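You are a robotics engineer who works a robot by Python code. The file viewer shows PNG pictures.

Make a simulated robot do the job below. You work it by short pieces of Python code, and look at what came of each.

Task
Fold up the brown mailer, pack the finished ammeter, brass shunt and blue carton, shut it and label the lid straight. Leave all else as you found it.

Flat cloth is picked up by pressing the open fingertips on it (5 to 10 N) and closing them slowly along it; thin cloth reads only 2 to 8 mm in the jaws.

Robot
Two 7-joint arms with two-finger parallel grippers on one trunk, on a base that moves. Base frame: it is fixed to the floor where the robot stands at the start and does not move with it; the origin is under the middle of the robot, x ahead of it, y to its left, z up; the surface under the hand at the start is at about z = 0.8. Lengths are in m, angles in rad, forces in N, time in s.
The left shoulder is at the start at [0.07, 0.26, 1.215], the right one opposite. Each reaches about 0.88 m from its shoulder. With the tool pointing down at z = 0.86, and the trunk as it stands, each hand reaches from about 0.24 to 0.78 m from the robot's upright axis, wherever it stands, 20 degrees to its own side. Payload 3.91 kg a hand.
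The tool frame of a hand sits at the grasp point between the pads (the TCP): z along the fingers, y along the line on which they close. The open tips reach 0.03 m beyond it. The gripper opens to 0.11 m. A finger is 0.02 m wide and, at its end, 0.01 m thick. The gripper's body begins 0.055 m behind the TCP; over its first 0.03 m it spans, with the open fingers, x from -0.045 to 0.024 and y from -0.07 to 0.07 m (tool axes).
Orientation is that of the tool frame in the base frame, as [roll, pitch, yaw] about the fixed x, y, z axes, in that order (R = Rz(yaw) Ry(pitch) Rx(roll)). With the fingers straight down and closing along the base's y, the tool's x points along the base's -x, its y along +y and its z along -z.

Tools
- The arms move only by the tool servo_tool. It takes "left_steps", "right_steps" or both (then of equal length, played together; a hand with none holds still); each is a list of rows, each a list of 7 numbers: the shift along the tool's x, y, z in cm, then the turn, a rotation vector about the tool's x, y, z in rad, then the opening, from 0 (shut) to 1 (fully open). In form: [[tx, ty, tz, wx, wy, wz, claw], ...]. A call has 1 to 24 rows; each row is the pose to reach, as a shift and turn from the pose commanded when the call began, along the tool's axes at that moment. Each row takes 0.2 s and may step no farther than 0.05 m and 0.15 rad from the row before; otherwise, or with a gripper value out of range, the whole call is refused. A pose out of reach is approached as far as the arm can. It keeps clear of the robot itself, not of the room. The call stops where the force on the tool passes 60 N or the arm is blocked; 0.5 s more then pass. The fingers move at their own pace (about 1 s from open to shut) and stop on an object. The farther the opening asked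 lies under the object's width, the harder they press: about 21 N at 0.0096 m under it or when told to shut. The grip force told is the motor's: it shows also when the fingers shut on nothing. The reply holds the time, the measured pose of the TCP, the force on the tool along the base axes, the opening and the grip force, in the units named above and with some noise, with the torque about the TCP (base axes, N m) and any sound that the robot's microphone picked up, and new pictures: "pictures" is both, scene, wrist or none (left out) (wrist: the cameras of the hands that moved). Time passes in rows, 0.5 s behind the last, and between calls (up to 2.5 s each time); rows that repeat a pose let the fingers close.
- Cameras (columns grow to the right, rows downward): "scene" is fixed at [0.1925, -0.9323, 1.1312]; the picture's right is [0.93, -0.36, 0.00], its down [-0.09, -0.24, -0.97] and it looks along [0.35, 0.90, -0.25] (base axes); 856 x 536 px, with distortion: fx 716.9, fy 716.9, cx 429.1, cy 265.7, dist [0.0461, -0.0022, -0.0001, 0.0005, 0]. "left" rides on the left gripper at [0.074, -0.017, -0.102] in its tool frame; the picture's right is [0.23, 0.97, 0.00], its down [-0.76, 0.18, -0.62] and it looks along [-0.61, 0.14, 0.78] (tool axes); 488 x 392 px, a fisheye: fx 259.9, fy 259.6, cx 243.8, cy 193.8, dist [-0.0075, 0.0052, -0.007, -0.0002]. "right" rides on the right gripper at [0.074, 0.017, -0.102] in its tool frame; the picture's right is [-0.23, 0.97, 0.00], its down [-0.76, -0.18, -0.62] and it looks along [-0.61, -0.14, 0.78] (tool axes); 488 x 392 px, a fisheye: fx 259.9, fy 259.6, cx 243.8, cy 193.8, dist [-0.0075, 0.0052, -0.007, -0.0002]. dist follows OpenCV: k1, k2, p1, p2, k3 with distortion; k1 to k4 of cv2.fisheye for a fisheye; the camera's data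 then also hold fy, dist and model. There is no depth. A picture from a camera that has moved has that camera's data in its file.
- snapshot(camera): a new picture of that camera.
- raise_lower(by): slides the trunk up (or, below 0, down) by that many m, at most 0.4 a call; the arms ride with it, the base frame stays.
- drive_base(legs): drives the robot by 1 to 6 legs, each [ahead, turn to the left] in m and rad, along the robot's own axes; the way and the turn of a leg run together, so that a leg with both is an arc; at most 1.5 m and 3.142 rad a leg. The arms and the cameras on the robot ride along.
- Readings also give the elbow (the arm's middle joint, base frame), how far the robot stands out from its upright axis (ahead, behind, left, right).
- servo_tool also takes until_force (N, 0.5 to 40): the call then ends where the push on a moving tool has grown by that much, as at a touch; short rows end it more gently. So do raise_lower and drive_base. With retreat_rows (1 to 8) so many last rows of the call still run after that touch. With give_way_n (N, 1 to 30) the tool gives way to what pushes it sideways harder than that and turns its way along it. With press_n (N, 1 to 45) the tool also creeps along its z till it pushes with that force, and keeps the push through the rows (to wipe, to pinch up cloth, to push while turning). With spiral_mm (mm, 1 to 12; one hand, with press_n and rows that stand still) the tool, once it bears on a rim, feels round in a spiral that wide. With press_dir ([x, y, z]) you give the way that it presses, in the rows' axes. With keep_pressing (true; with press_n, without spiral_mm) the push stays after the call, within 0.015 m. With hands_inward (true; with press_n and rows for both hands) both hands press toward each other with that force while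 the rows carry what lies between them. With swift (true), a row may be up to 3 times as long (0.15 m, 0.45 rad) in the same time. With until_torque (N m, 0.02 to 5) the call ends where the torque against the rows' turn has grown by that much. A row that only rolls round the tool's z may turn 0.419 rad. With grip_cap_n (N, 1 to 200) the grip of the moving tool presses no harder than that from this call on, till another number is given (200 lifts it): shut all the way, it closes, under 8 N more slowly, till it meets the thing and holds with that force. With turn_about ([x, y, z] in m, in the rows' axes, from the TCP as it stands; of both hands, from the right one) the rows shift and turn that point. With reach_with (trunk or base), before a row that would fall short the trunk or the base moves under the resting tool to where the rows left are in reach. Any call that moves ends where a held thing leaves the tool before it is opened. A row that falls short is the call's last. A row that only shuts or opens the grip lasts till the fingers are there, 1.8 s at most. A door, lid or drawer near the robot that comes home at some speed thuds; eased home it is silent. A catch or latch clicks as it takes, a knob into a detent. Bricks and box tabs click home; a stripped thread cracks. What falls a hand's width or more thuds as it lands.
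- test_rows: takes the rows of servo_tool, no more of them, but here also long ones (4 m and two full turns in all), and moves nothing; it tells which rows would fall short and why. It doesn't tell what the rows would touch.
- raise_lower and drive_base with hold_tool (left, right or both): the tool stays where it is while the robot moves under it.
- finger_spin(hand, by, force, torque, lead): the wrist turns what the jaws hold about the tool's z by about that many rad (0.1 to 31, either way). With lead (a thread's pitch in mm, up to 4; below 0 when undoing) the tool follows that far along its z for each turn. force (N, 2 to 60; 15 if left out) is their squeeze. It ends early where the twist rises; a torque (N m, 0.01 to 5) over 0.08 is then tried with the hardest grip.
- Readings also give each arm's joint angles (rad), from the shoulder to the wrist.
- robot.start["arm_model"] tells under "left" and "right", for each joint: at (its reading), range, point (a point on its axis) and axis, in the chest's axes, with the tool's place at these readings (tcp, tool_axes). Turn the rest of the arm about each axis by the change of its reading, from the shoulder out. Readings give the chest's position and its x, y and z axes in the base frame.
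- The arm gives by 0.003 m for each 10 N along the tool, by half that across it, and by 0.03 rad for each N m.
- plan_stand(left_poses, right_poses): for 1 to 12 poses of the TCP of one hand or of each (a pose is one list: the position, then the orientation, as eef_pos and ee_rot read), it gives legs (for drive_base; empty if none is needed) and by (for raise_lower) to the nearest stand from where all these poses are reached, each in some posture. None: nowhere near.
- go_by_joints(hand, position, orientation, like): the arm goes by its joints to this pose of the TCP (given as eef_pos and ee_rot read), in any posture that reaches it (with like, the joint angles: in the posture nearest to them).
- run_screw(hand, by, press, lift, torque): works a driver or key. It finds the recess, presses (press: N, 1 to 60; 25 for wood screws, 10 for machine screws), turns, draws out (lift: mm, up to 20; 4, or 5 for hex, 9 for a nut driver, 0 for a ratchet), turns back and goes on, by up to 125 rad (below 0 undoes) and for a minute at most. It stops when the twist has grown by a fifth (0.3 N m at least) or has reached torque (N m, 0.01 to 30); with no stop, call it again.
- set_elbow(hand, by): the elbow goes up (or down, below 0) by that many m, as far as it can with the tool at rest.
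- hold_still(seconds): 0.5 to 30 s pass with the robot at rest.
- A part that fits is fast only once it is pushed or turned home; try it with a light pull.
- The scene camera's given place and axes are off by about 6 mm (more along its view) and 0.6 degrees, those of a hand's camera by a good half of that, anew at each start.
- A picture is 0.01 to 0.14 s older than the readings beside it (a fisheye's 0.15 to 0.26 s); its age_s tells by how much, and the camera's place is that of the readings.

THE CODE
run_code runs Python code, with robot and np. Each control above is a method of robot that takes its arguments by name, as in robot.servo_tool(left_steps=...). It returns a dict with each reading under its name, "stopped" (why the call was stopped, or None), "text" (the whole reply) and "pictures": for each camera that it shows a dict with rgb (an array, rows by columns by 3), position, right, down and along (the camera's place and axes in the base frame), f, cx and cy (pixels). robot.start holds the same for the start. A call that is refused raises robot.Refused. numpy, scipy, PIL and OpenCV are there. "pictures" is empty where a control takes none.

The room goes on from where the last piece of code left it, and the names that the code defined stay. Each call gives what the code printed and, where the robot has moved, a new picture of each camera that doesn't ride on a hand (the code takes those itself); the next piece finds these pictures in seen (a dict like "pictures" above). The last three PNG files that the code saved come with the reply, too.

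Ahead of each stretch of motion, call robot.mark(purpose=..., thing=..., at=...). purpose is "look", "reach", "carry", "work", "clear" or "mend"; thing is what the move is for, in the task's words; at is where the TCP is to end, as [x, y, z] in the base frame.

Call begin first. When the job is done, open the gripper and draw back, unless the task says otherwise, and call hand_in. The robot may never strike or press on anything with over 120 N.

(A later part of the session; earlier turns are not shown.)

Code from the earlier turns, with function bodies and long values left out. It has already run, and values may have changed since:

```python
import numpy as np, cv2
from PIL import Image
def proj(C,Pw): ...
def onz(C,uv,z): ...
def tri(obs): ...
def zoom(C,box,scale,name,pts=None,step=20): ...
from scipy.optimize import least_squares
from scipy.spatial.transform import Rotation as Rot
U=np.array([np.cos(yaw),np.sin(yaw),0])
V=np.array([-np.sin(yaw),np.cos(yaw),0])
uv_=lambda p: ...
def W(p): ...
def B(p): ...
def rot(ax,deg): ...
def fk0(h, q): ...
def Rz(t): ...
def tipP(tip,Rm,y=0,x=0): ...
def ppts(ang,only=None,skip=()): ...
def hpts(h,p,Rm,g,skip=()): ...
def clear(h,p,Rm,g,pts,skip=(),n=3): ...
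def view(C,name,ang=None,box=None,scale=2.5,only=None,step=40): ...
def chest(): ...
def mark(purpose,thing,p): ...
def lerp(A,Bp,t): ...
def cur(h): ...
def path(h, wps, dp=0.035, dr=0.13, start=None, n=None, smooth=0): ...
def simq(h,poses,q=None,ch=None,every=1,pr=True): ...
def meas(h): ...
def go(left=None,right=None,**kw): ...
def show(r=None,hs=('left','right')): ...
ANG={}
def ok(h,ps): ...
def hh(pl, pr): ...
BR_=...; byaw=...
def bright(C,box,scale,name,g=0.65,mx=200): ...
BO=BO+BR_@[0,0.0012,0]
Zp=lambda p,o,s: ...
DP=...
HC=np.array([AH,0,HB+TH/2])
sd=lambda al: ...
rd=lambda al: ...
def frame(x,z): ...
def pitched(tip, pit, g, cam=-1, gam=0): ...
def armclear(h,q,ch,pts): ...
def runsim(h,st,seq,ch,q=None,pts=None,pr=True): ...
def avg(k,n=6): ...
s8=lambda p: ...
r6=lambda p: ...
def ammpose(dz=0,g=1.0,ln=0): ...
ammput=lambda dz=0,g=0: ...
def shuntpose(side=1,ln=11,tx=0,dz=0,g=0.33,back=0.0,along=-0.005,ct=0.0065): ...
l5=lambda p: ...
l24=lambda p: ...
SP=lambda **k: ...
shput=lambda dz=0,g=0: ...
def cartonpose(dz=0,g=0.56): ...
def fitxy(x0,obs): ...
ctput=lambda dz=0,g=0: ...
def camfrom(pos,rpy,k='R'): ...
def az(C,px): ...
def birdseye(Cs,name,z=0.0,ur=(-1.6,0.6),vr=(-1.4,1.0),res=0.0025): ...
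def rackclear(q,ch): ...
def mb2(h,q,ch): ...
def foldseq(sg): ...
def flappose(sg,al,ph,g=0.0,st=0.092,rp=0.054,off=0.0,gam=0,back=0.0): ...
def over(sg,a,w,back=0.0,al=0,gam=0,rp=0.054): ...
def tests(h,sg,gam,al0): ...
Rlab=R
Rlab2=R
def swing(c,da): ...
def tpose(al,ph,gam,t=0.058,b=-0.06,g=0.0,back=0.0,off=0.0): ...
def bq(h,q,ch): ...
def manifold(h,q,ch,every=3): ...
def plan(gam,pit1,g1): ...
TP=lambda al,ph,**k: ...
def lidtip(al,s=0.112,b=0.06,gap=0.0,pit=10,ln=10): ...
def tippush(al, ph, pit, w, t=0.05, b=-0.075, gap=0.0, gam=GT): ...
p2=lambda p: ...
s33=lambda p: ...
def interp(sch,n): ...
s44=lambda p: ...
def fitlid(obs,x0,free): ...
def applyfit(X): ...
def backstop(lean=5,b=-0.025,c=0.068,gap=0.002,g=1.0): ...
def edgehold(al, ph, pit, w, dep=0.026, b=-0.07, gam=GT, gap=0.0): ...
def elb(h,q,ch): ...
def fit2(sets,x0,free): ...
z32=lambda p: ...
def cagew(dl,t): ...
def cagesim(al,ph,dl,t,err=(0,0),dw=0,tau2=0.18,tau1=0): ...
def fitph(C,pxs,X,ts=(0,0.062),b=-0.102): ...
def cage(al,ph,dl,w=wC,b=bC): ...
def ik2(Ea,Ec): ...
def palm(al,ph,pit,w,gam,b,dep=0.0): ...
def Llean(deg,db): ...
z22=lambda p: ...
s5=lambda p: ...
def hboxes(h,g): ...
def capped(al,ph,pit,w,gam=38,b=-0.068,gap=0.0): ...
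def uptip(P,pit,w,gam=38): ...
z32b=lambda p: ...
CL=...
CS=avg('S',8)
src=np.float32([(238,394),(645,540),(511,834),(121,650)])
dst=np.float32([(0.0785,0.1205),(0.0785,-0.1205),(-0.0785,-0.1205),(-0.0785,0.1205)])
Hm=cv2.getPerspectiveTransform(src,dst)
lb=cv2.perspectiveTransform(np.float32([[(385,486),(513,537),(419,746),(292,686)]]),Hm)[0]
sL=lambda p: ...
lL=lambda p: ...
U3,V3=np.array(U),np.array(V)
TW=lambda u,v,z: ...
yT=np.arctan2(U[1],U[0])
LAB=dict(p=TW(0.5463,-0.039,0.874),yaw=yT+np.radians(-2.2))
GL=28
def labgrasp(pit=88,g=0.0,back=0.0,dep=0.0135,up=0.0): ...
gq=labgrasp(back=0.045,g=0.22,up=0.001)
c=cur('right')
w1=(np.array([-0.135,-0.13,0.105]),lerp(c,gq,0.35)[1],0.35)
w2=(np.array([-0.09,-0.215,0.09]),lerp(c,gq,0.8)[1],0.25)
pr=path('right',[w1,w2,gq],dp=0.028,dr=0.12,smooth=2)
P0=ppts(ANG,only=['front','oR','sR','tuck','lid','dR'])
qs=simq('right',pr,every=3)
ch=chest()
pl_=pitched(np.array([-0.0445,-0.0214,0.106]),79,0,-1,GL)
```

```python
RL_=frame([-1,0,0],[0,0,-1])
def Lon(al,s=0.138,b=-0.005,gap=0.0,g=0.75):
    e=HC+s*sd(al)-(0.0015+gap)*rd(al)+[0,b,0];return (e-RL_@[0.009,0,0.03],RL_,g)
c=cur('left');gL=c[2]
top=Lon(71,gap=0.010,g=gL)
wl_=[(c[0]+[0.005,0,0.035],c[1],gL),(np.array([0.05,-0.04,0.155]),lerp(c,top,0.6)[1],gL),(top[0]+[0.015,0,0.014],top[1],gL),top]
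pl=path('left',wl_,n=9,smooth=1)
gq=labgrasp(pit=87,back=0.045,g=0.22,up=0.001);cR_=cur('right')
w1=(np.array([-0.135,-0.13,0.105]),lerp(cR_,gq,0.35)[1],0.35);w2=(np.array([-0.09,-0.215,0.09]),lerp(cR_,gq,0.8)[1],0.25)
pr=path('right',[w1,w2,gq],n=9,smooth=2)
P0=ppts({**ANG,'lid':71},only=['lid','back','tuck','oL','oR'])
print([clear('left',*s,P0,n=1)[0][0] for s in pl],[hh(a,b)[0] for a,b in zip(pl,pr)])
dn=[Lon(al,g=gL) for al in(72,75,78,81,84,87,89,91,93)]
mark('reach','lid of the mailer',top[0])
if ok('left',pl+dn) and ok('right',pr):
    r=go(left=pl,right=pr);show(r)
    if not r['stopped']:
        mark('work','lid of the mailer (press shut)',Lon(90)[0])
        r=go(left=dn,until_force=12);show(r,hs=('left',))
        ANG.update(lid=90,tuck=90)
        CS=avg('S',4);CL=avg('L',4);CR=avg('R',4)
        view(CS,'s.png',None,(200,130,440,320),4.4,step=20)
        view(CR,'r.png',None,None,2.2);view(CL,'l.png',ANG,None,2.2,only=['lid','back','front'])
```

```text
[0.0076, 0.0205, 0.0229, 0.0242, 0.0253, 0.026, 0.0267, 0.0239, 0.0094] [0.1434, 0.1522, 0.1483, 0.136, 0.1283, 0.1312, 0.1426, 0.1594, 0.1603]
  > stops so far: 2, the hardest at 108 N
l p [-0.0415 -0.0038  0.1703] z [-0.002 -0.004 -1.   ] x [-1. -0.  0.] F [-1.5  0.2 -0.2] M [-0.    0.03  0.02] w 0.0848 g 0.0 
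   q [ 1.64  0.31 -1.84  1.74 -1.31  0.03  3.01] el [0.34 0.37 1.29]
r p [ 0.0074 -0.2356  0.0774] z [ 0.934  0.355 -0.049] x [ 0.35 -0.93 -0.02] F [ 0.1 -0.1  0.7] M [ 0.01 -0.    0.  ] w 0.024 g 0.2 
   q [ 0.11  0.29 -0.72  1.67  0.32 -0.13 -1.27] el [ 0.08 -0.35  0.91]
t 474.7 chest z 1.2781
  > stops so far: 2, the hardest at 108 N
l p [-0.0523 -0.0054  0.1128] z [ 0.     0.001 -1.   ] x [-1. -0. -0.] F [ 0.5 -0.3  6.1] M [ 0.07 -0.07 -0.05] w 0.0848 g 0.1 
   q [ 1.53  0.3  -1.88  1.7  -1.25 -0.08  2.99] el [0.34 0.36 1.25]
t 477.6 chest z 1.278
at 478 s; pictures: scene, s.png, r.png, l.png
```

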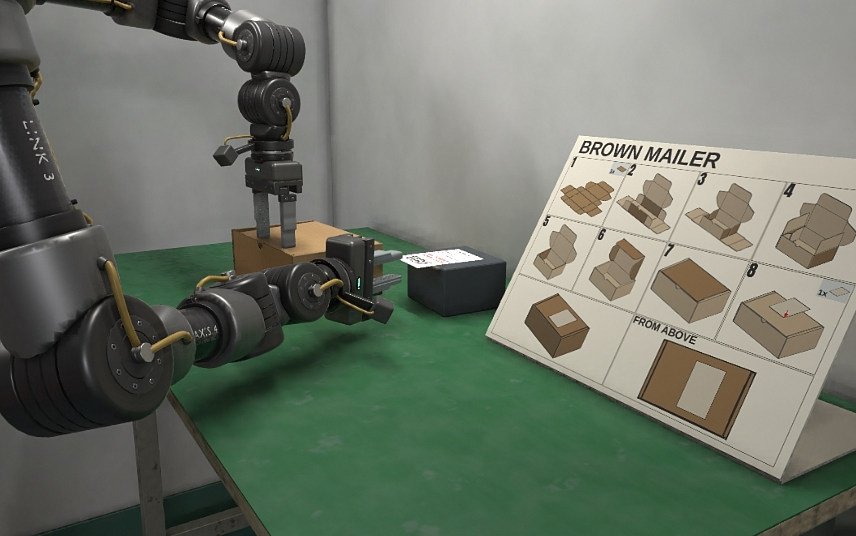

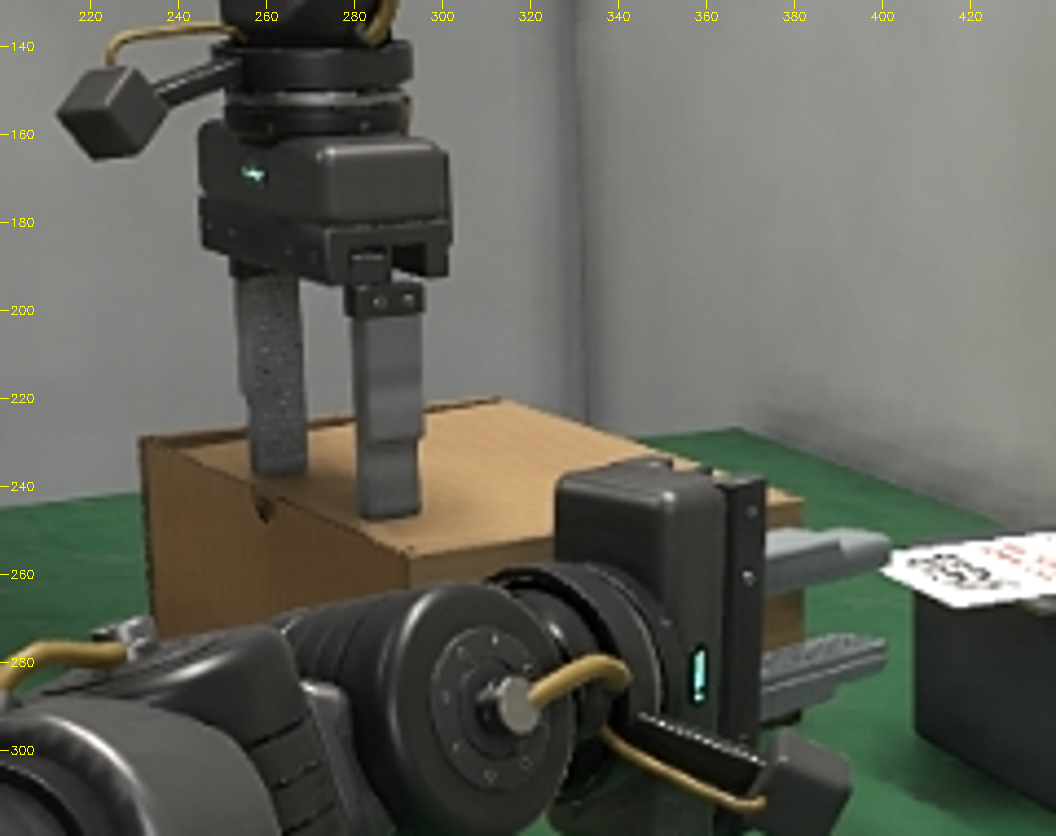

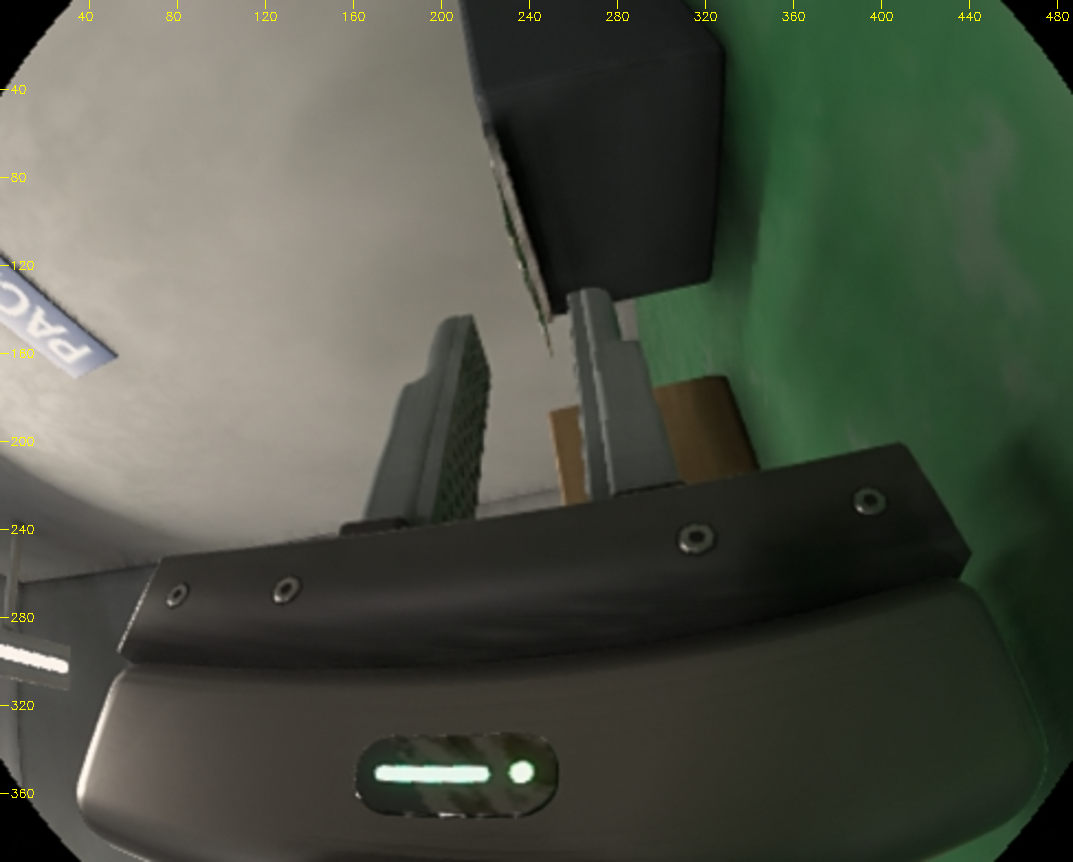

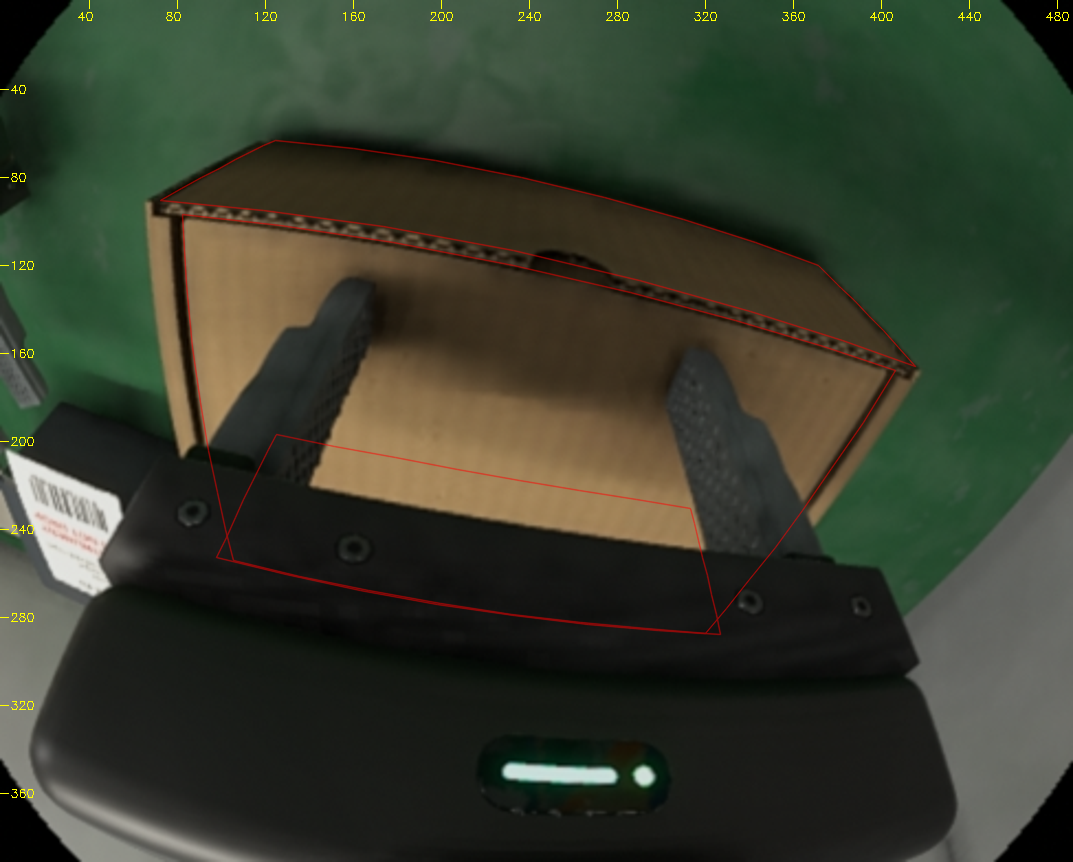

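```python
im=zoom(bright(CR,0,0,0),(190,40,290,180),7,'r.png',step=10).copy()
Rl=Rz(LAB['yaw'])
for p,col in([(LAB['p']+Rl@[0,y,0],(255,0,0)) for y in(-0.038,0,0.038)]+[(LAB['p']+Rl@[0.025,y,0],(0,128,255)) for y in(-0.038,0.038)]):
    q=proj(CR,p[None])[0];cv2.circle(im,(int((q[0]+.5-190)*7),int((q[1]+.5-40)*7)),4,col,-1)
Image.fromarray(im).save('r.png')
view(CL,'l.png',None,(0,130,90,290),6,step=10)
```

```text
at 478 s; pictures: r.png, l.png
```

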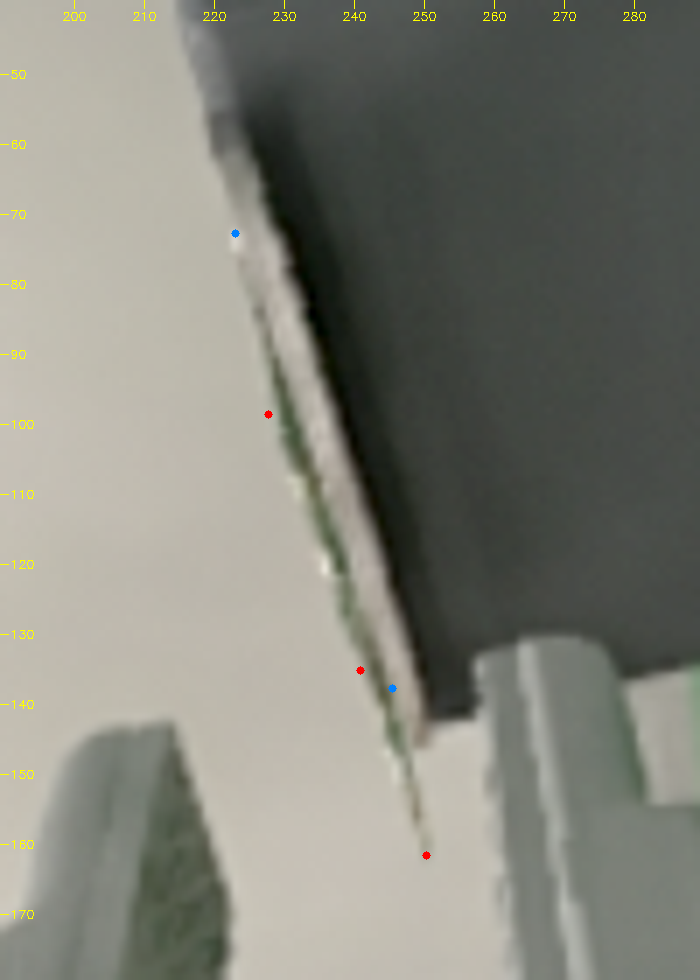

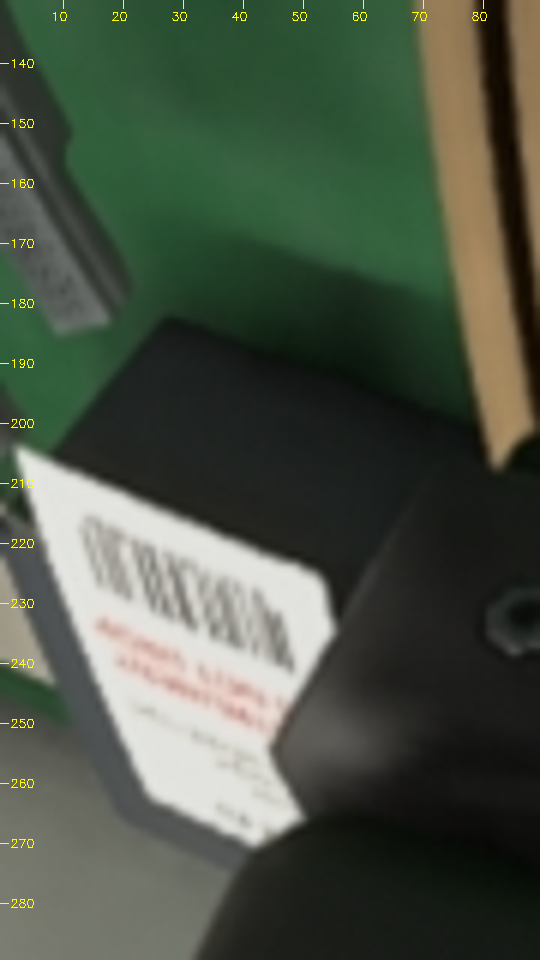

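```python
LAB['p'][2]=0.8737
g1=labgrasp(pit=87.5,back=0.0,g=0.12,up=0.0003);g0=labgrasp(pit=87.5,back=0.015,g=0.17,up=0.0005)
pr=path('right',[g0,g1],dp=0.014)+[(g1[0],g1[1],0.0)]*2
mark('reach','label',g1[0])
if ok('right',pr):
    r=go(right=pr);show(r,hs=('right',))
    Rg=meas('right')
    c=cur('right');Rl=BR_.T@Rz(LAB['yaw'])
    up=[(c[0]+Rl@np.array(d),c[1],0.0) for d in([-0.001,0,0.004],[-0.003,0,0.010],[-0.007,0,0.018],[-0.012,0,0.027])]
    mark('carry','label',up[-1][0])
    r=go(right=up+[up[-1]],until_force=7);show(r)
    CS=avg('S',4);CL=avg('L',4);CR=avg('R',4)
    view(CS,'s.png',None,(340,190,540,340),5.2,step=20)
    view(CR,'r.png',None,None,2.2);view(CL,'l.png',None,(0,130,120,290),6,step=10)
```

```text
> stops so far: 2, the hardest at 108 N
r p [ 0.0476 -0.2204  0.0777] z [ 0.933  0.357 -0.039] x [ 0.36 -0.93 -0.02] F [-1.8  0.4  2.6] M [-0.02 -0.14 -0.05] w 0.0004 g 19.6 
   q [ 0.2   0.23 -0.72  1.53  0.29 -0.1  -1.25] el [ 0.12 -0.32  0.92]
t 479.4 chest z 1.2779
  > stops so far: 2, the hardest at 108 N
l p [-0.0524 -0.0054  0.1127] z [ 0.001  0.001 -1.   ] x [-1. -0. -0.] F [-1.1  0.4  5.6] M [ 0.09 -0.03  0.01] w 0.0848 g 0.1 
   q [ 1.53  0.3  -1.88  1.7  -1.25 -0.08  2.99] el [0.34 0.37 1.25]
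r p [ 0.0381 -0.2209  0.1013] z [ 0.934  0.356 -0.041] x [ 0.36 -0.93 -0.02] F [-0.6 -0.3 -0.3] M [-0.01 -0.02 -0.03] w 0.0004 g 19.7 
   q [ 0.18  0.25 -0.72  1.65  0.3  -0.19 -1.27] el [ 0.11 -0.33  0.91]
t 481.2 chest z 1.2779
at 481 s; pictures: scene, s.png, r.png, l.png
```

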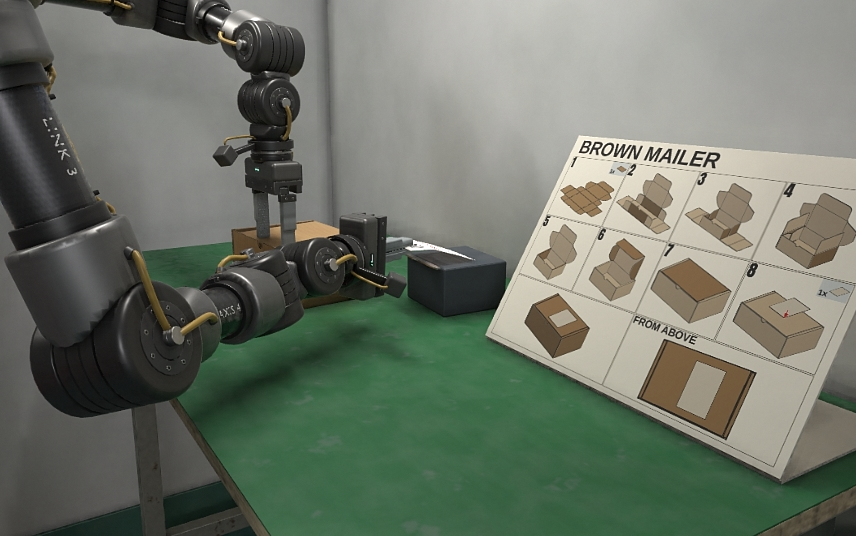

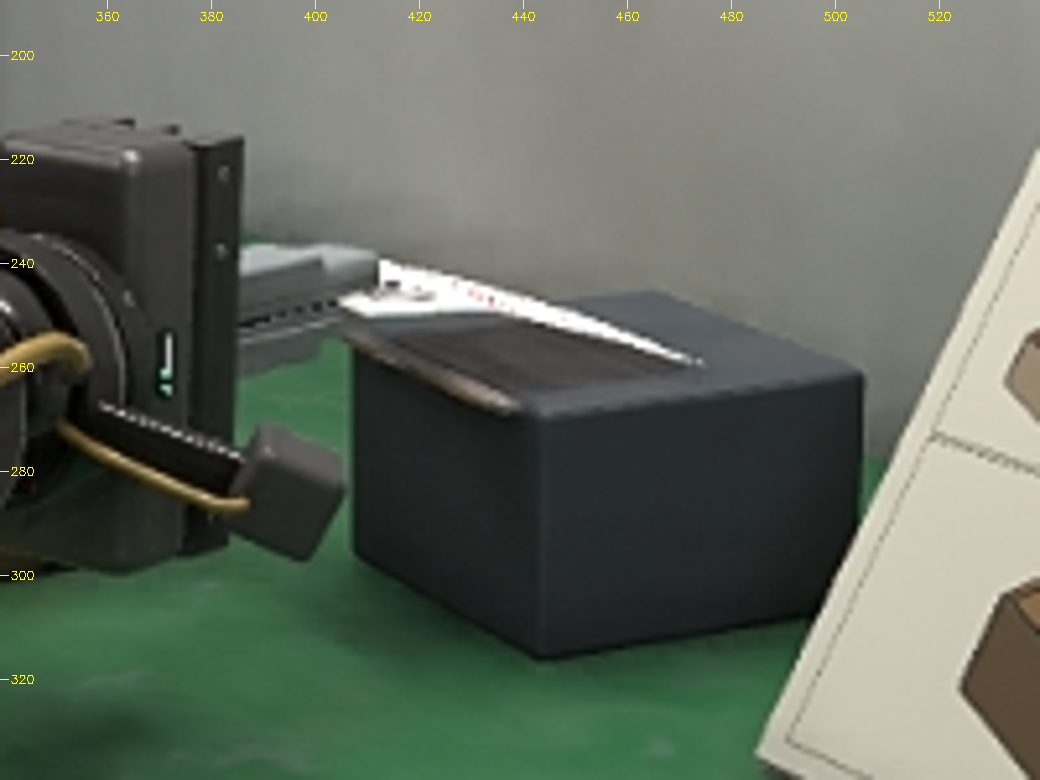

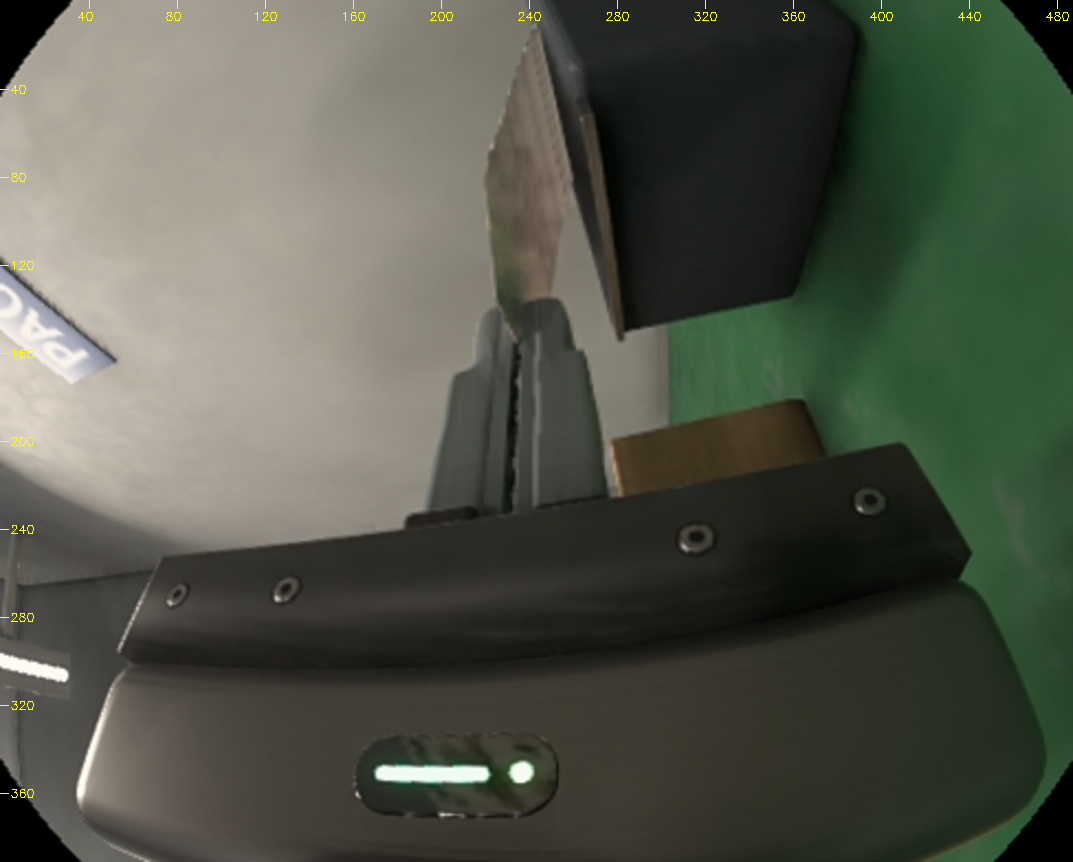

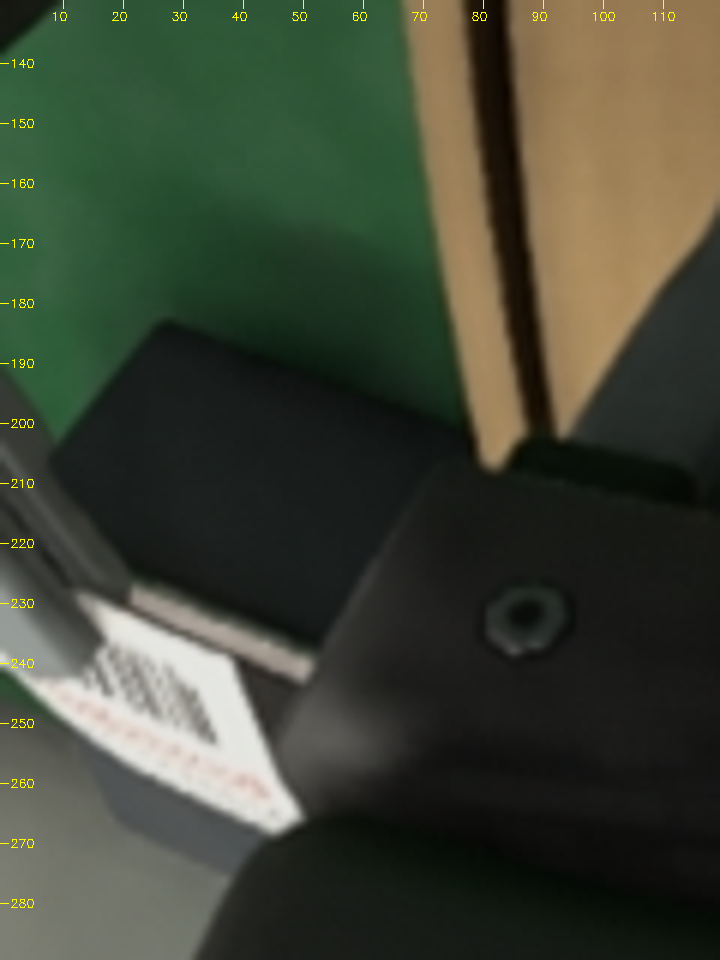

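```python
c=cur('right');Rp=pitched(np.zeros(3),87.5,0,-1,GL)[1]
q=(c[0]+[-0.04,0.012,0.062],lerp(c,(c[0],Rp,0),0.4)[1],0.0)
pr=path('right',[(c[0]+[-0.012,0,0.032],c[1],0.0),q],n=6,smooth=1)
cL=cur('left');wait=(np.array([0.062,-0.0214,0.185]),RL_,0.04/0.11)
pl=path('left',[(cL[0]+[0,0,0.012],cL[1],cL[2]),(cL[0]+[0.02,-0.003,0.05],cL[1],0.7),wait],n=6,smooth=1)
print([hh(a,b)[0] for a,b in zip(pl,pr)])
mark('carry','label',q[0])
if ok('right',pr) and ok('left',pl):
    r=go(left=pl+[pl[-1]]*2,right=pr+[pr[-1]]*2);show(r)
    CS=avg('S',4);CL=avg('L',4);CR=avg('R',4)
    view(CS,'s.png',None,(220,130,500,330),3.8,step=20)
    view(CR,'r.png',None,None,2.2);view(CL,'l.png',ANG,None,2.2,only=['lid','front'])
```

```text
[0.1345, 0.1353, 0.1372, 0.1366, 0.1329, 0.1286]
  > stops so far: 2, the hardest at 108 N
l p [ 0.0628 -0.0218  0.1813] z [ 0.     0.003 -1.   ] x [-1.  0. -0.] F [-0.5  0.1 -0.3] M [ 0.01 -0.    0.02] w 0.0397 g 0.3 
   q [ 1.66  0.12 -1.92  1.16 -1.29  0.21  2.64] el [0.36 0.3  1.31]
r p [-0.0022 -0.2079  0.1633] z [ 0.913  0.405 -0.044] x [ 0.4  -0.91 -0.02] F [ 0.   1.2 -0.7] M [-0.02 -0.03  0.03] w 0.0004 g 19.5 
   q [ 0.14  0.3  -0.73  1.91  0.28 -0.37 -1.32] el [ 0.1  -0.35  0.92]
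t 483.7 chest z 1.2826
at 484 s; pictures: scene, s.png, r.png, l.png
```

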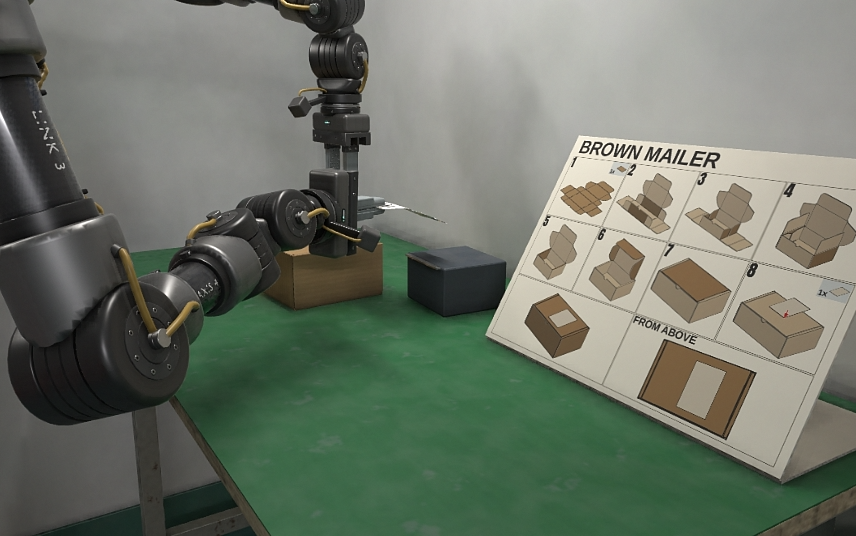

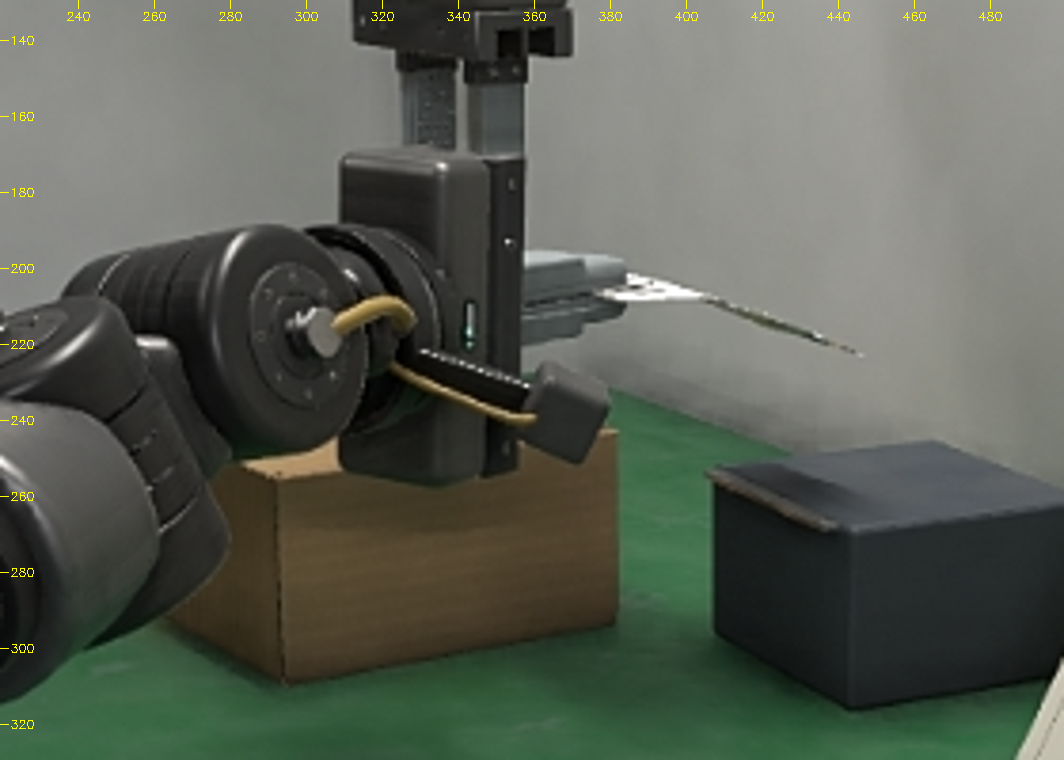

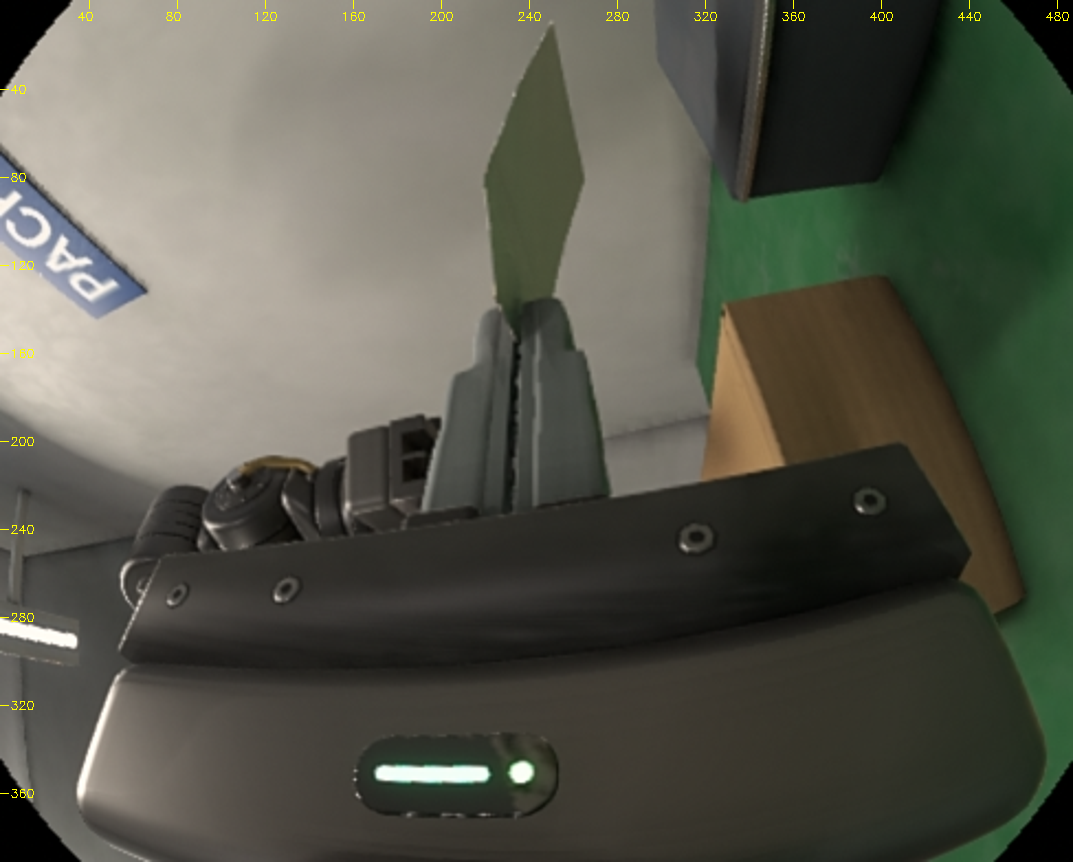

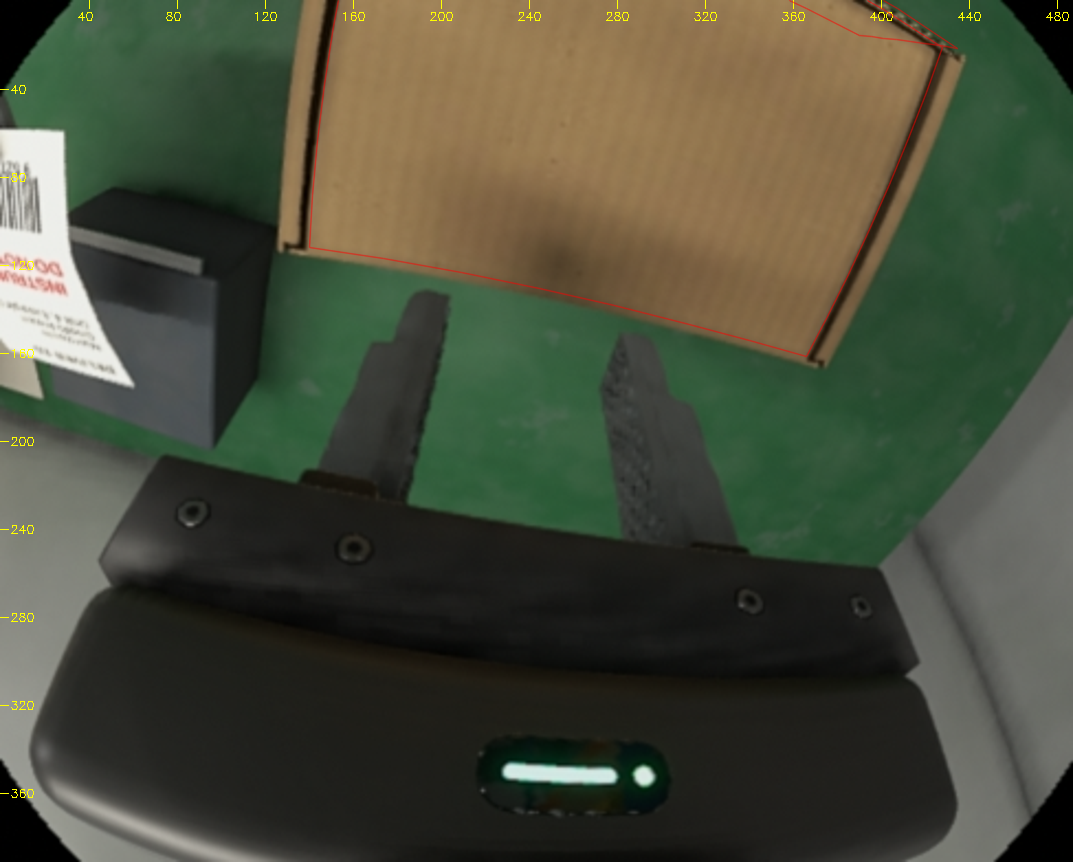

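```python
s38=lambda p:Zp(p,(220,130),3.8)
RLAB=pitched(np.zeros(3),90,0,-1,GL)[1].T   # label axes (x along, y left, z up) in the tool frame
def labpts(pose_,x):
    dep,lat,yaw,t1,t2=x[:5];sg=0.116/3;d=lambda t:np.array([np.cos(np.radians(t)),0,-np.sin(np.radians(t))])
    S=np.cumsum([np.zeros(3),sg*d(0),sg*d(t1),sg*d(t2)],0);out={}
    for i in range(4):
        for n,y in(('L',0.038),('R',-0.038)):
            out[n+str(i)]=pose_[0]+pose_[1]@([0,0,0.03]+RLAB@(Rz(np.radians(yaw))@(S[i]+[0,y,0])+[-dep,lat,0]))
    return out
def fitlab(obs,x0):
    m=meas('right')
    f=lambda x:np.concatenate([proj(C,W(labpts(m,x)[k])[None])[0]-px for C,k,px in obs])
    so=least_squares(f,x0,x_scale=[.002,.002,1,1,1]);print(so.x.round(4),so.fun.round(1));return so.x
ob=[(CS,'R0',s38((600,297))),(CS,'R1',s38((706,298))),(CS,'R3',s38((864,356))),(CR,'R3',z22((552,20))),(CR,'L3',z22((584,180))),(CR,'R1',z22((485,180))),(CL,'L0',z22((64,131))),(CL,'L3',z22((134,387)))]
xl=fitlab(ob,[0.0135,0,0,20,25]);fitlab(ob[3:6],xl)
print({k:v.round(4) for k,v in labpts(meas('right'),xl).items()})
view(CL,'l.png',None,(115,95,165,130),16,step=10);view(CL,'l2.png',None,(350,145,400,180),16,step=10);view(CL,'l3.png',None,(400,8,450,43),16,step=10)
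```

```text
[ 1.42000e-02  3.20000e-03 -1.94590e+00  7.79380e+00  3.25238e+01] [ 1.6  0.3 -1.6 -0.8 -1.1  0.1 -0.6  0.  -0.3 -1.3 -1.4 -1.3  2.3 -1.1
  0.8 -0.6]
[ 1.49000e-02  3.50000e-03 -1.30300e+00  1.99237e+01  1.99245e+01] [-0.   0.8  0.1 -0.6 -1.   0.1]
{'L0': array([ 0.0153, -0.1538,  0.1624]), 'R0': array([ 0.0073, -0.2294,  0.1629]), 'L1': array([ 0.0537, -0.1579,  0.1606]), 'R1': array([ 0.0457, -0.2334,  0.161 ]), 'L2': array([ 0.0915, -0.1619,  0.1535]), 'R2': array([ 0.0835, -0.2375,  0.1539]), 'L3': array([ 0.1229, -0.1653,  0.1312]), 'R3': array([ 0.1149, -0.2409,  0.1316])}
at 484 s; pictures: l.png, l2.png, l3.png
```

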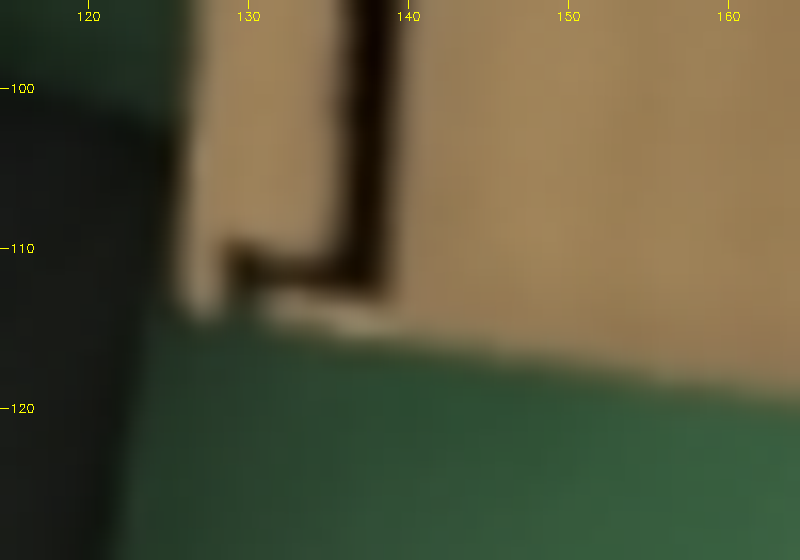

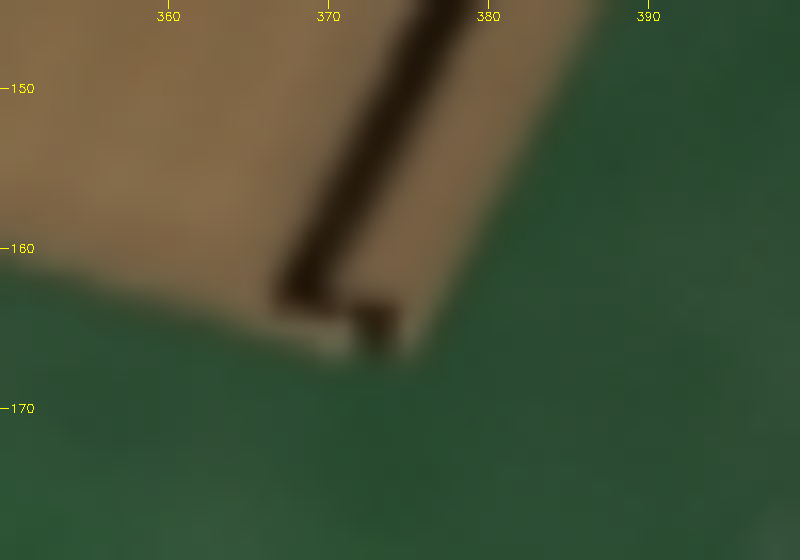

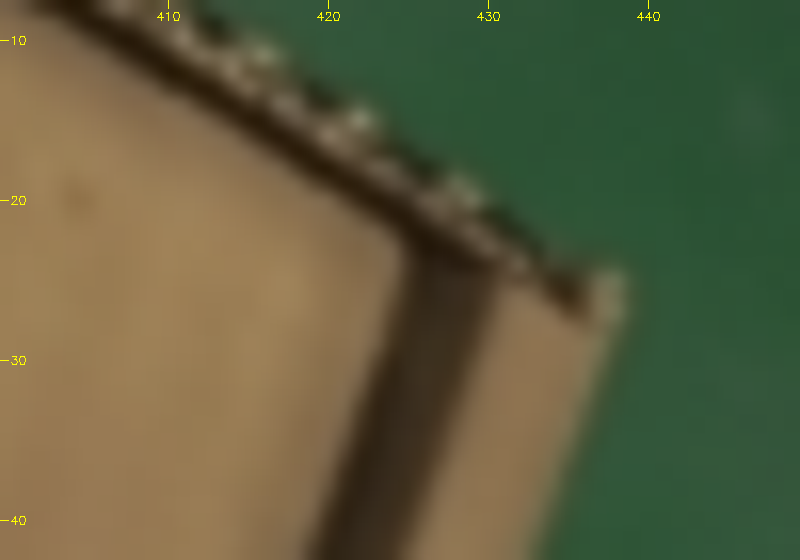

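```python
print([B(onz(CL,px,0.886)).round(4)[:2] for px in[(125.5,114.5),(375.5,167.5),(438.5,24.5),(139,113),(366.5,164),(425,23)]])
xl[2]=-1.7
def labpose(far_a,far_c,pit,b=-0.0214,yaw=0.0,x=None):
    x=xl if x is None else x
    Rm=rot('c',yaw)@pitched(np.zeros(3),pit,0,-1,GL)[1]@Rot.from_rotvec(-np.radians(x[2])*RLAB[:,2]).as_matrix()
    Pp=labpts((np.zeros(3),Rm),x);return (np.array([far_a,b,far_c])-(Pp['L3']+Pp['R3'])/2,Rm,0.0)
hov=labpose(0.058,0.104,87);c=cur('right');print(hov[0])
pr=path('right',[(np.array([-0.04,-0.16,0.158]),lerp(c,hov,0.6)[1],0.0),(hov[0]+[0,-0.03,0.008],hov[1],0.0),hov],dp=0.022,smooth=2)
Lc=cur('left');P0=ppts(ANG,only=['lid','front','oR','sR'])
for s in pr:
    Pp=labpts(s,xl);Q=np.array([Pp['L%d'%i]*(1-f)+Pp['R%d'%i]*f for i in range(4) for f in np.linspace(0,1,8)])
    print(s[0].round(3),Pp['L3'].round(3),clear('right',*s,P0,n=1),clear('left',*Lc,{'lab':Q},n=1),hh(Lc,s)[0])
mark('carry','label',hov[0])
if ok('right',pr):
    r=go(right=pr+[pr[-1]]*3);show(r)
    CS=avg('S',4);CL=avg('L',6);CR=avg('R',4)
    view(CS,'s.png',None,(200,150,420,320),4.8,step=20)
    view(CR,'r.png',None,None,2.2);view(CL,'l.png',None,(110,0,450,200),3.2,step=20)
```

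```text
[array([ 0.0806, -0.1193]), array([0.0792, 0.119 ]), array([-0.0756,  0.1177]), array([ 0.0774, -0.1067]), array([0.0784, 0.1069]), array([-0.0685,  0.1032])]
[-0.06184816 -0.03903471  0.13634935]
[-0.015 -0.192  0.162] [ 0.109 -0.146  0.13 ] [(0.0754, 'aux', 'oR')] [(0.0856, 'fin-', 'lab')] 0.1175
[-0.027 -0.175  0.16 ] [ 0.096 -0.127  0.128] [(0.0641, 'body', 'oR')] [(0.0723, 'tip-', 'lab')] 0.1103
[-0.037 -0.157  0.157] [ 0.086 -0.107  0.125] [(0.0512, 'body', 'oR')] [(0.0531, 'tip-', 'lab')] 0.1027
[-0.044 -0.138  0.155] [ 0.077 -0.087  0.123] [(0.0407, 'body', 'oR')] [(0.0342, 'tip-', 'lab')] 0.0954
[-0.05  -0.119  0.152] [ 0.071 -0.066  0.12 ] [(0.0349, 'body', 'oR')] [(0.0202, 'tip-', 'lab')] 0.0906
[-0.055 -0.099  0.149] [ 0.066 -0.045  0.117] [(0.0287, 'body', 'oR')] [(0.0213, 'tip-', 'lab')] 0.0861
[-0.059 -0.079  0.145] [ 0.061 -0.024  0.113] [(0.0218, 'body', 'oR')] [(0.027, 'tip-', 'lab')] 0.0824
[-0.062 -0.059  0.142] [ 0.058 -0.003  0.109] [(0.0212, 'body', 'front')] [(0.0319, 'tip-', 'lab')] 0.0825
[-0.062 -0.039  0.136] [0.058 0.017 0.104] [(0.0212, 'body', 'front')] [(0.0356, 'tip-', 'lab')] 0.0836
  > stops so far: 2, the hardest at 108 N
l p [ 0.0629 -0.0221  0.1812] z [ 0.     0.003 -1.   ] x [-1.  0. -0.] F [-0.2  0.6 -0.8] M [-0.03 -0.02  0.  ] w 0.0396 g 0.1 
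   q [ 1.66  0.12 -1.92  1.16 -1.29  0.21  2.64] el [0.36 0.3  1.3 ]
r p [-0.0619 -0.0385  0.1366] z [ 0.868  0.494 -0.047] x [ 0.49 -0.87 -0.02] F [-0.7  0.7  0.3] M [ 0.01 -0.02  0.  ] w 0.0004 g 19.5 
   q [ 0.08 -0.02 -0.92  1.73  0.4  -0.27 -1.59] el [ 0.07 -0.23  0.91]
t 486.1 chest z 1.2826
at 486 s; pictures: scene, s.png, r.png, l.png
```

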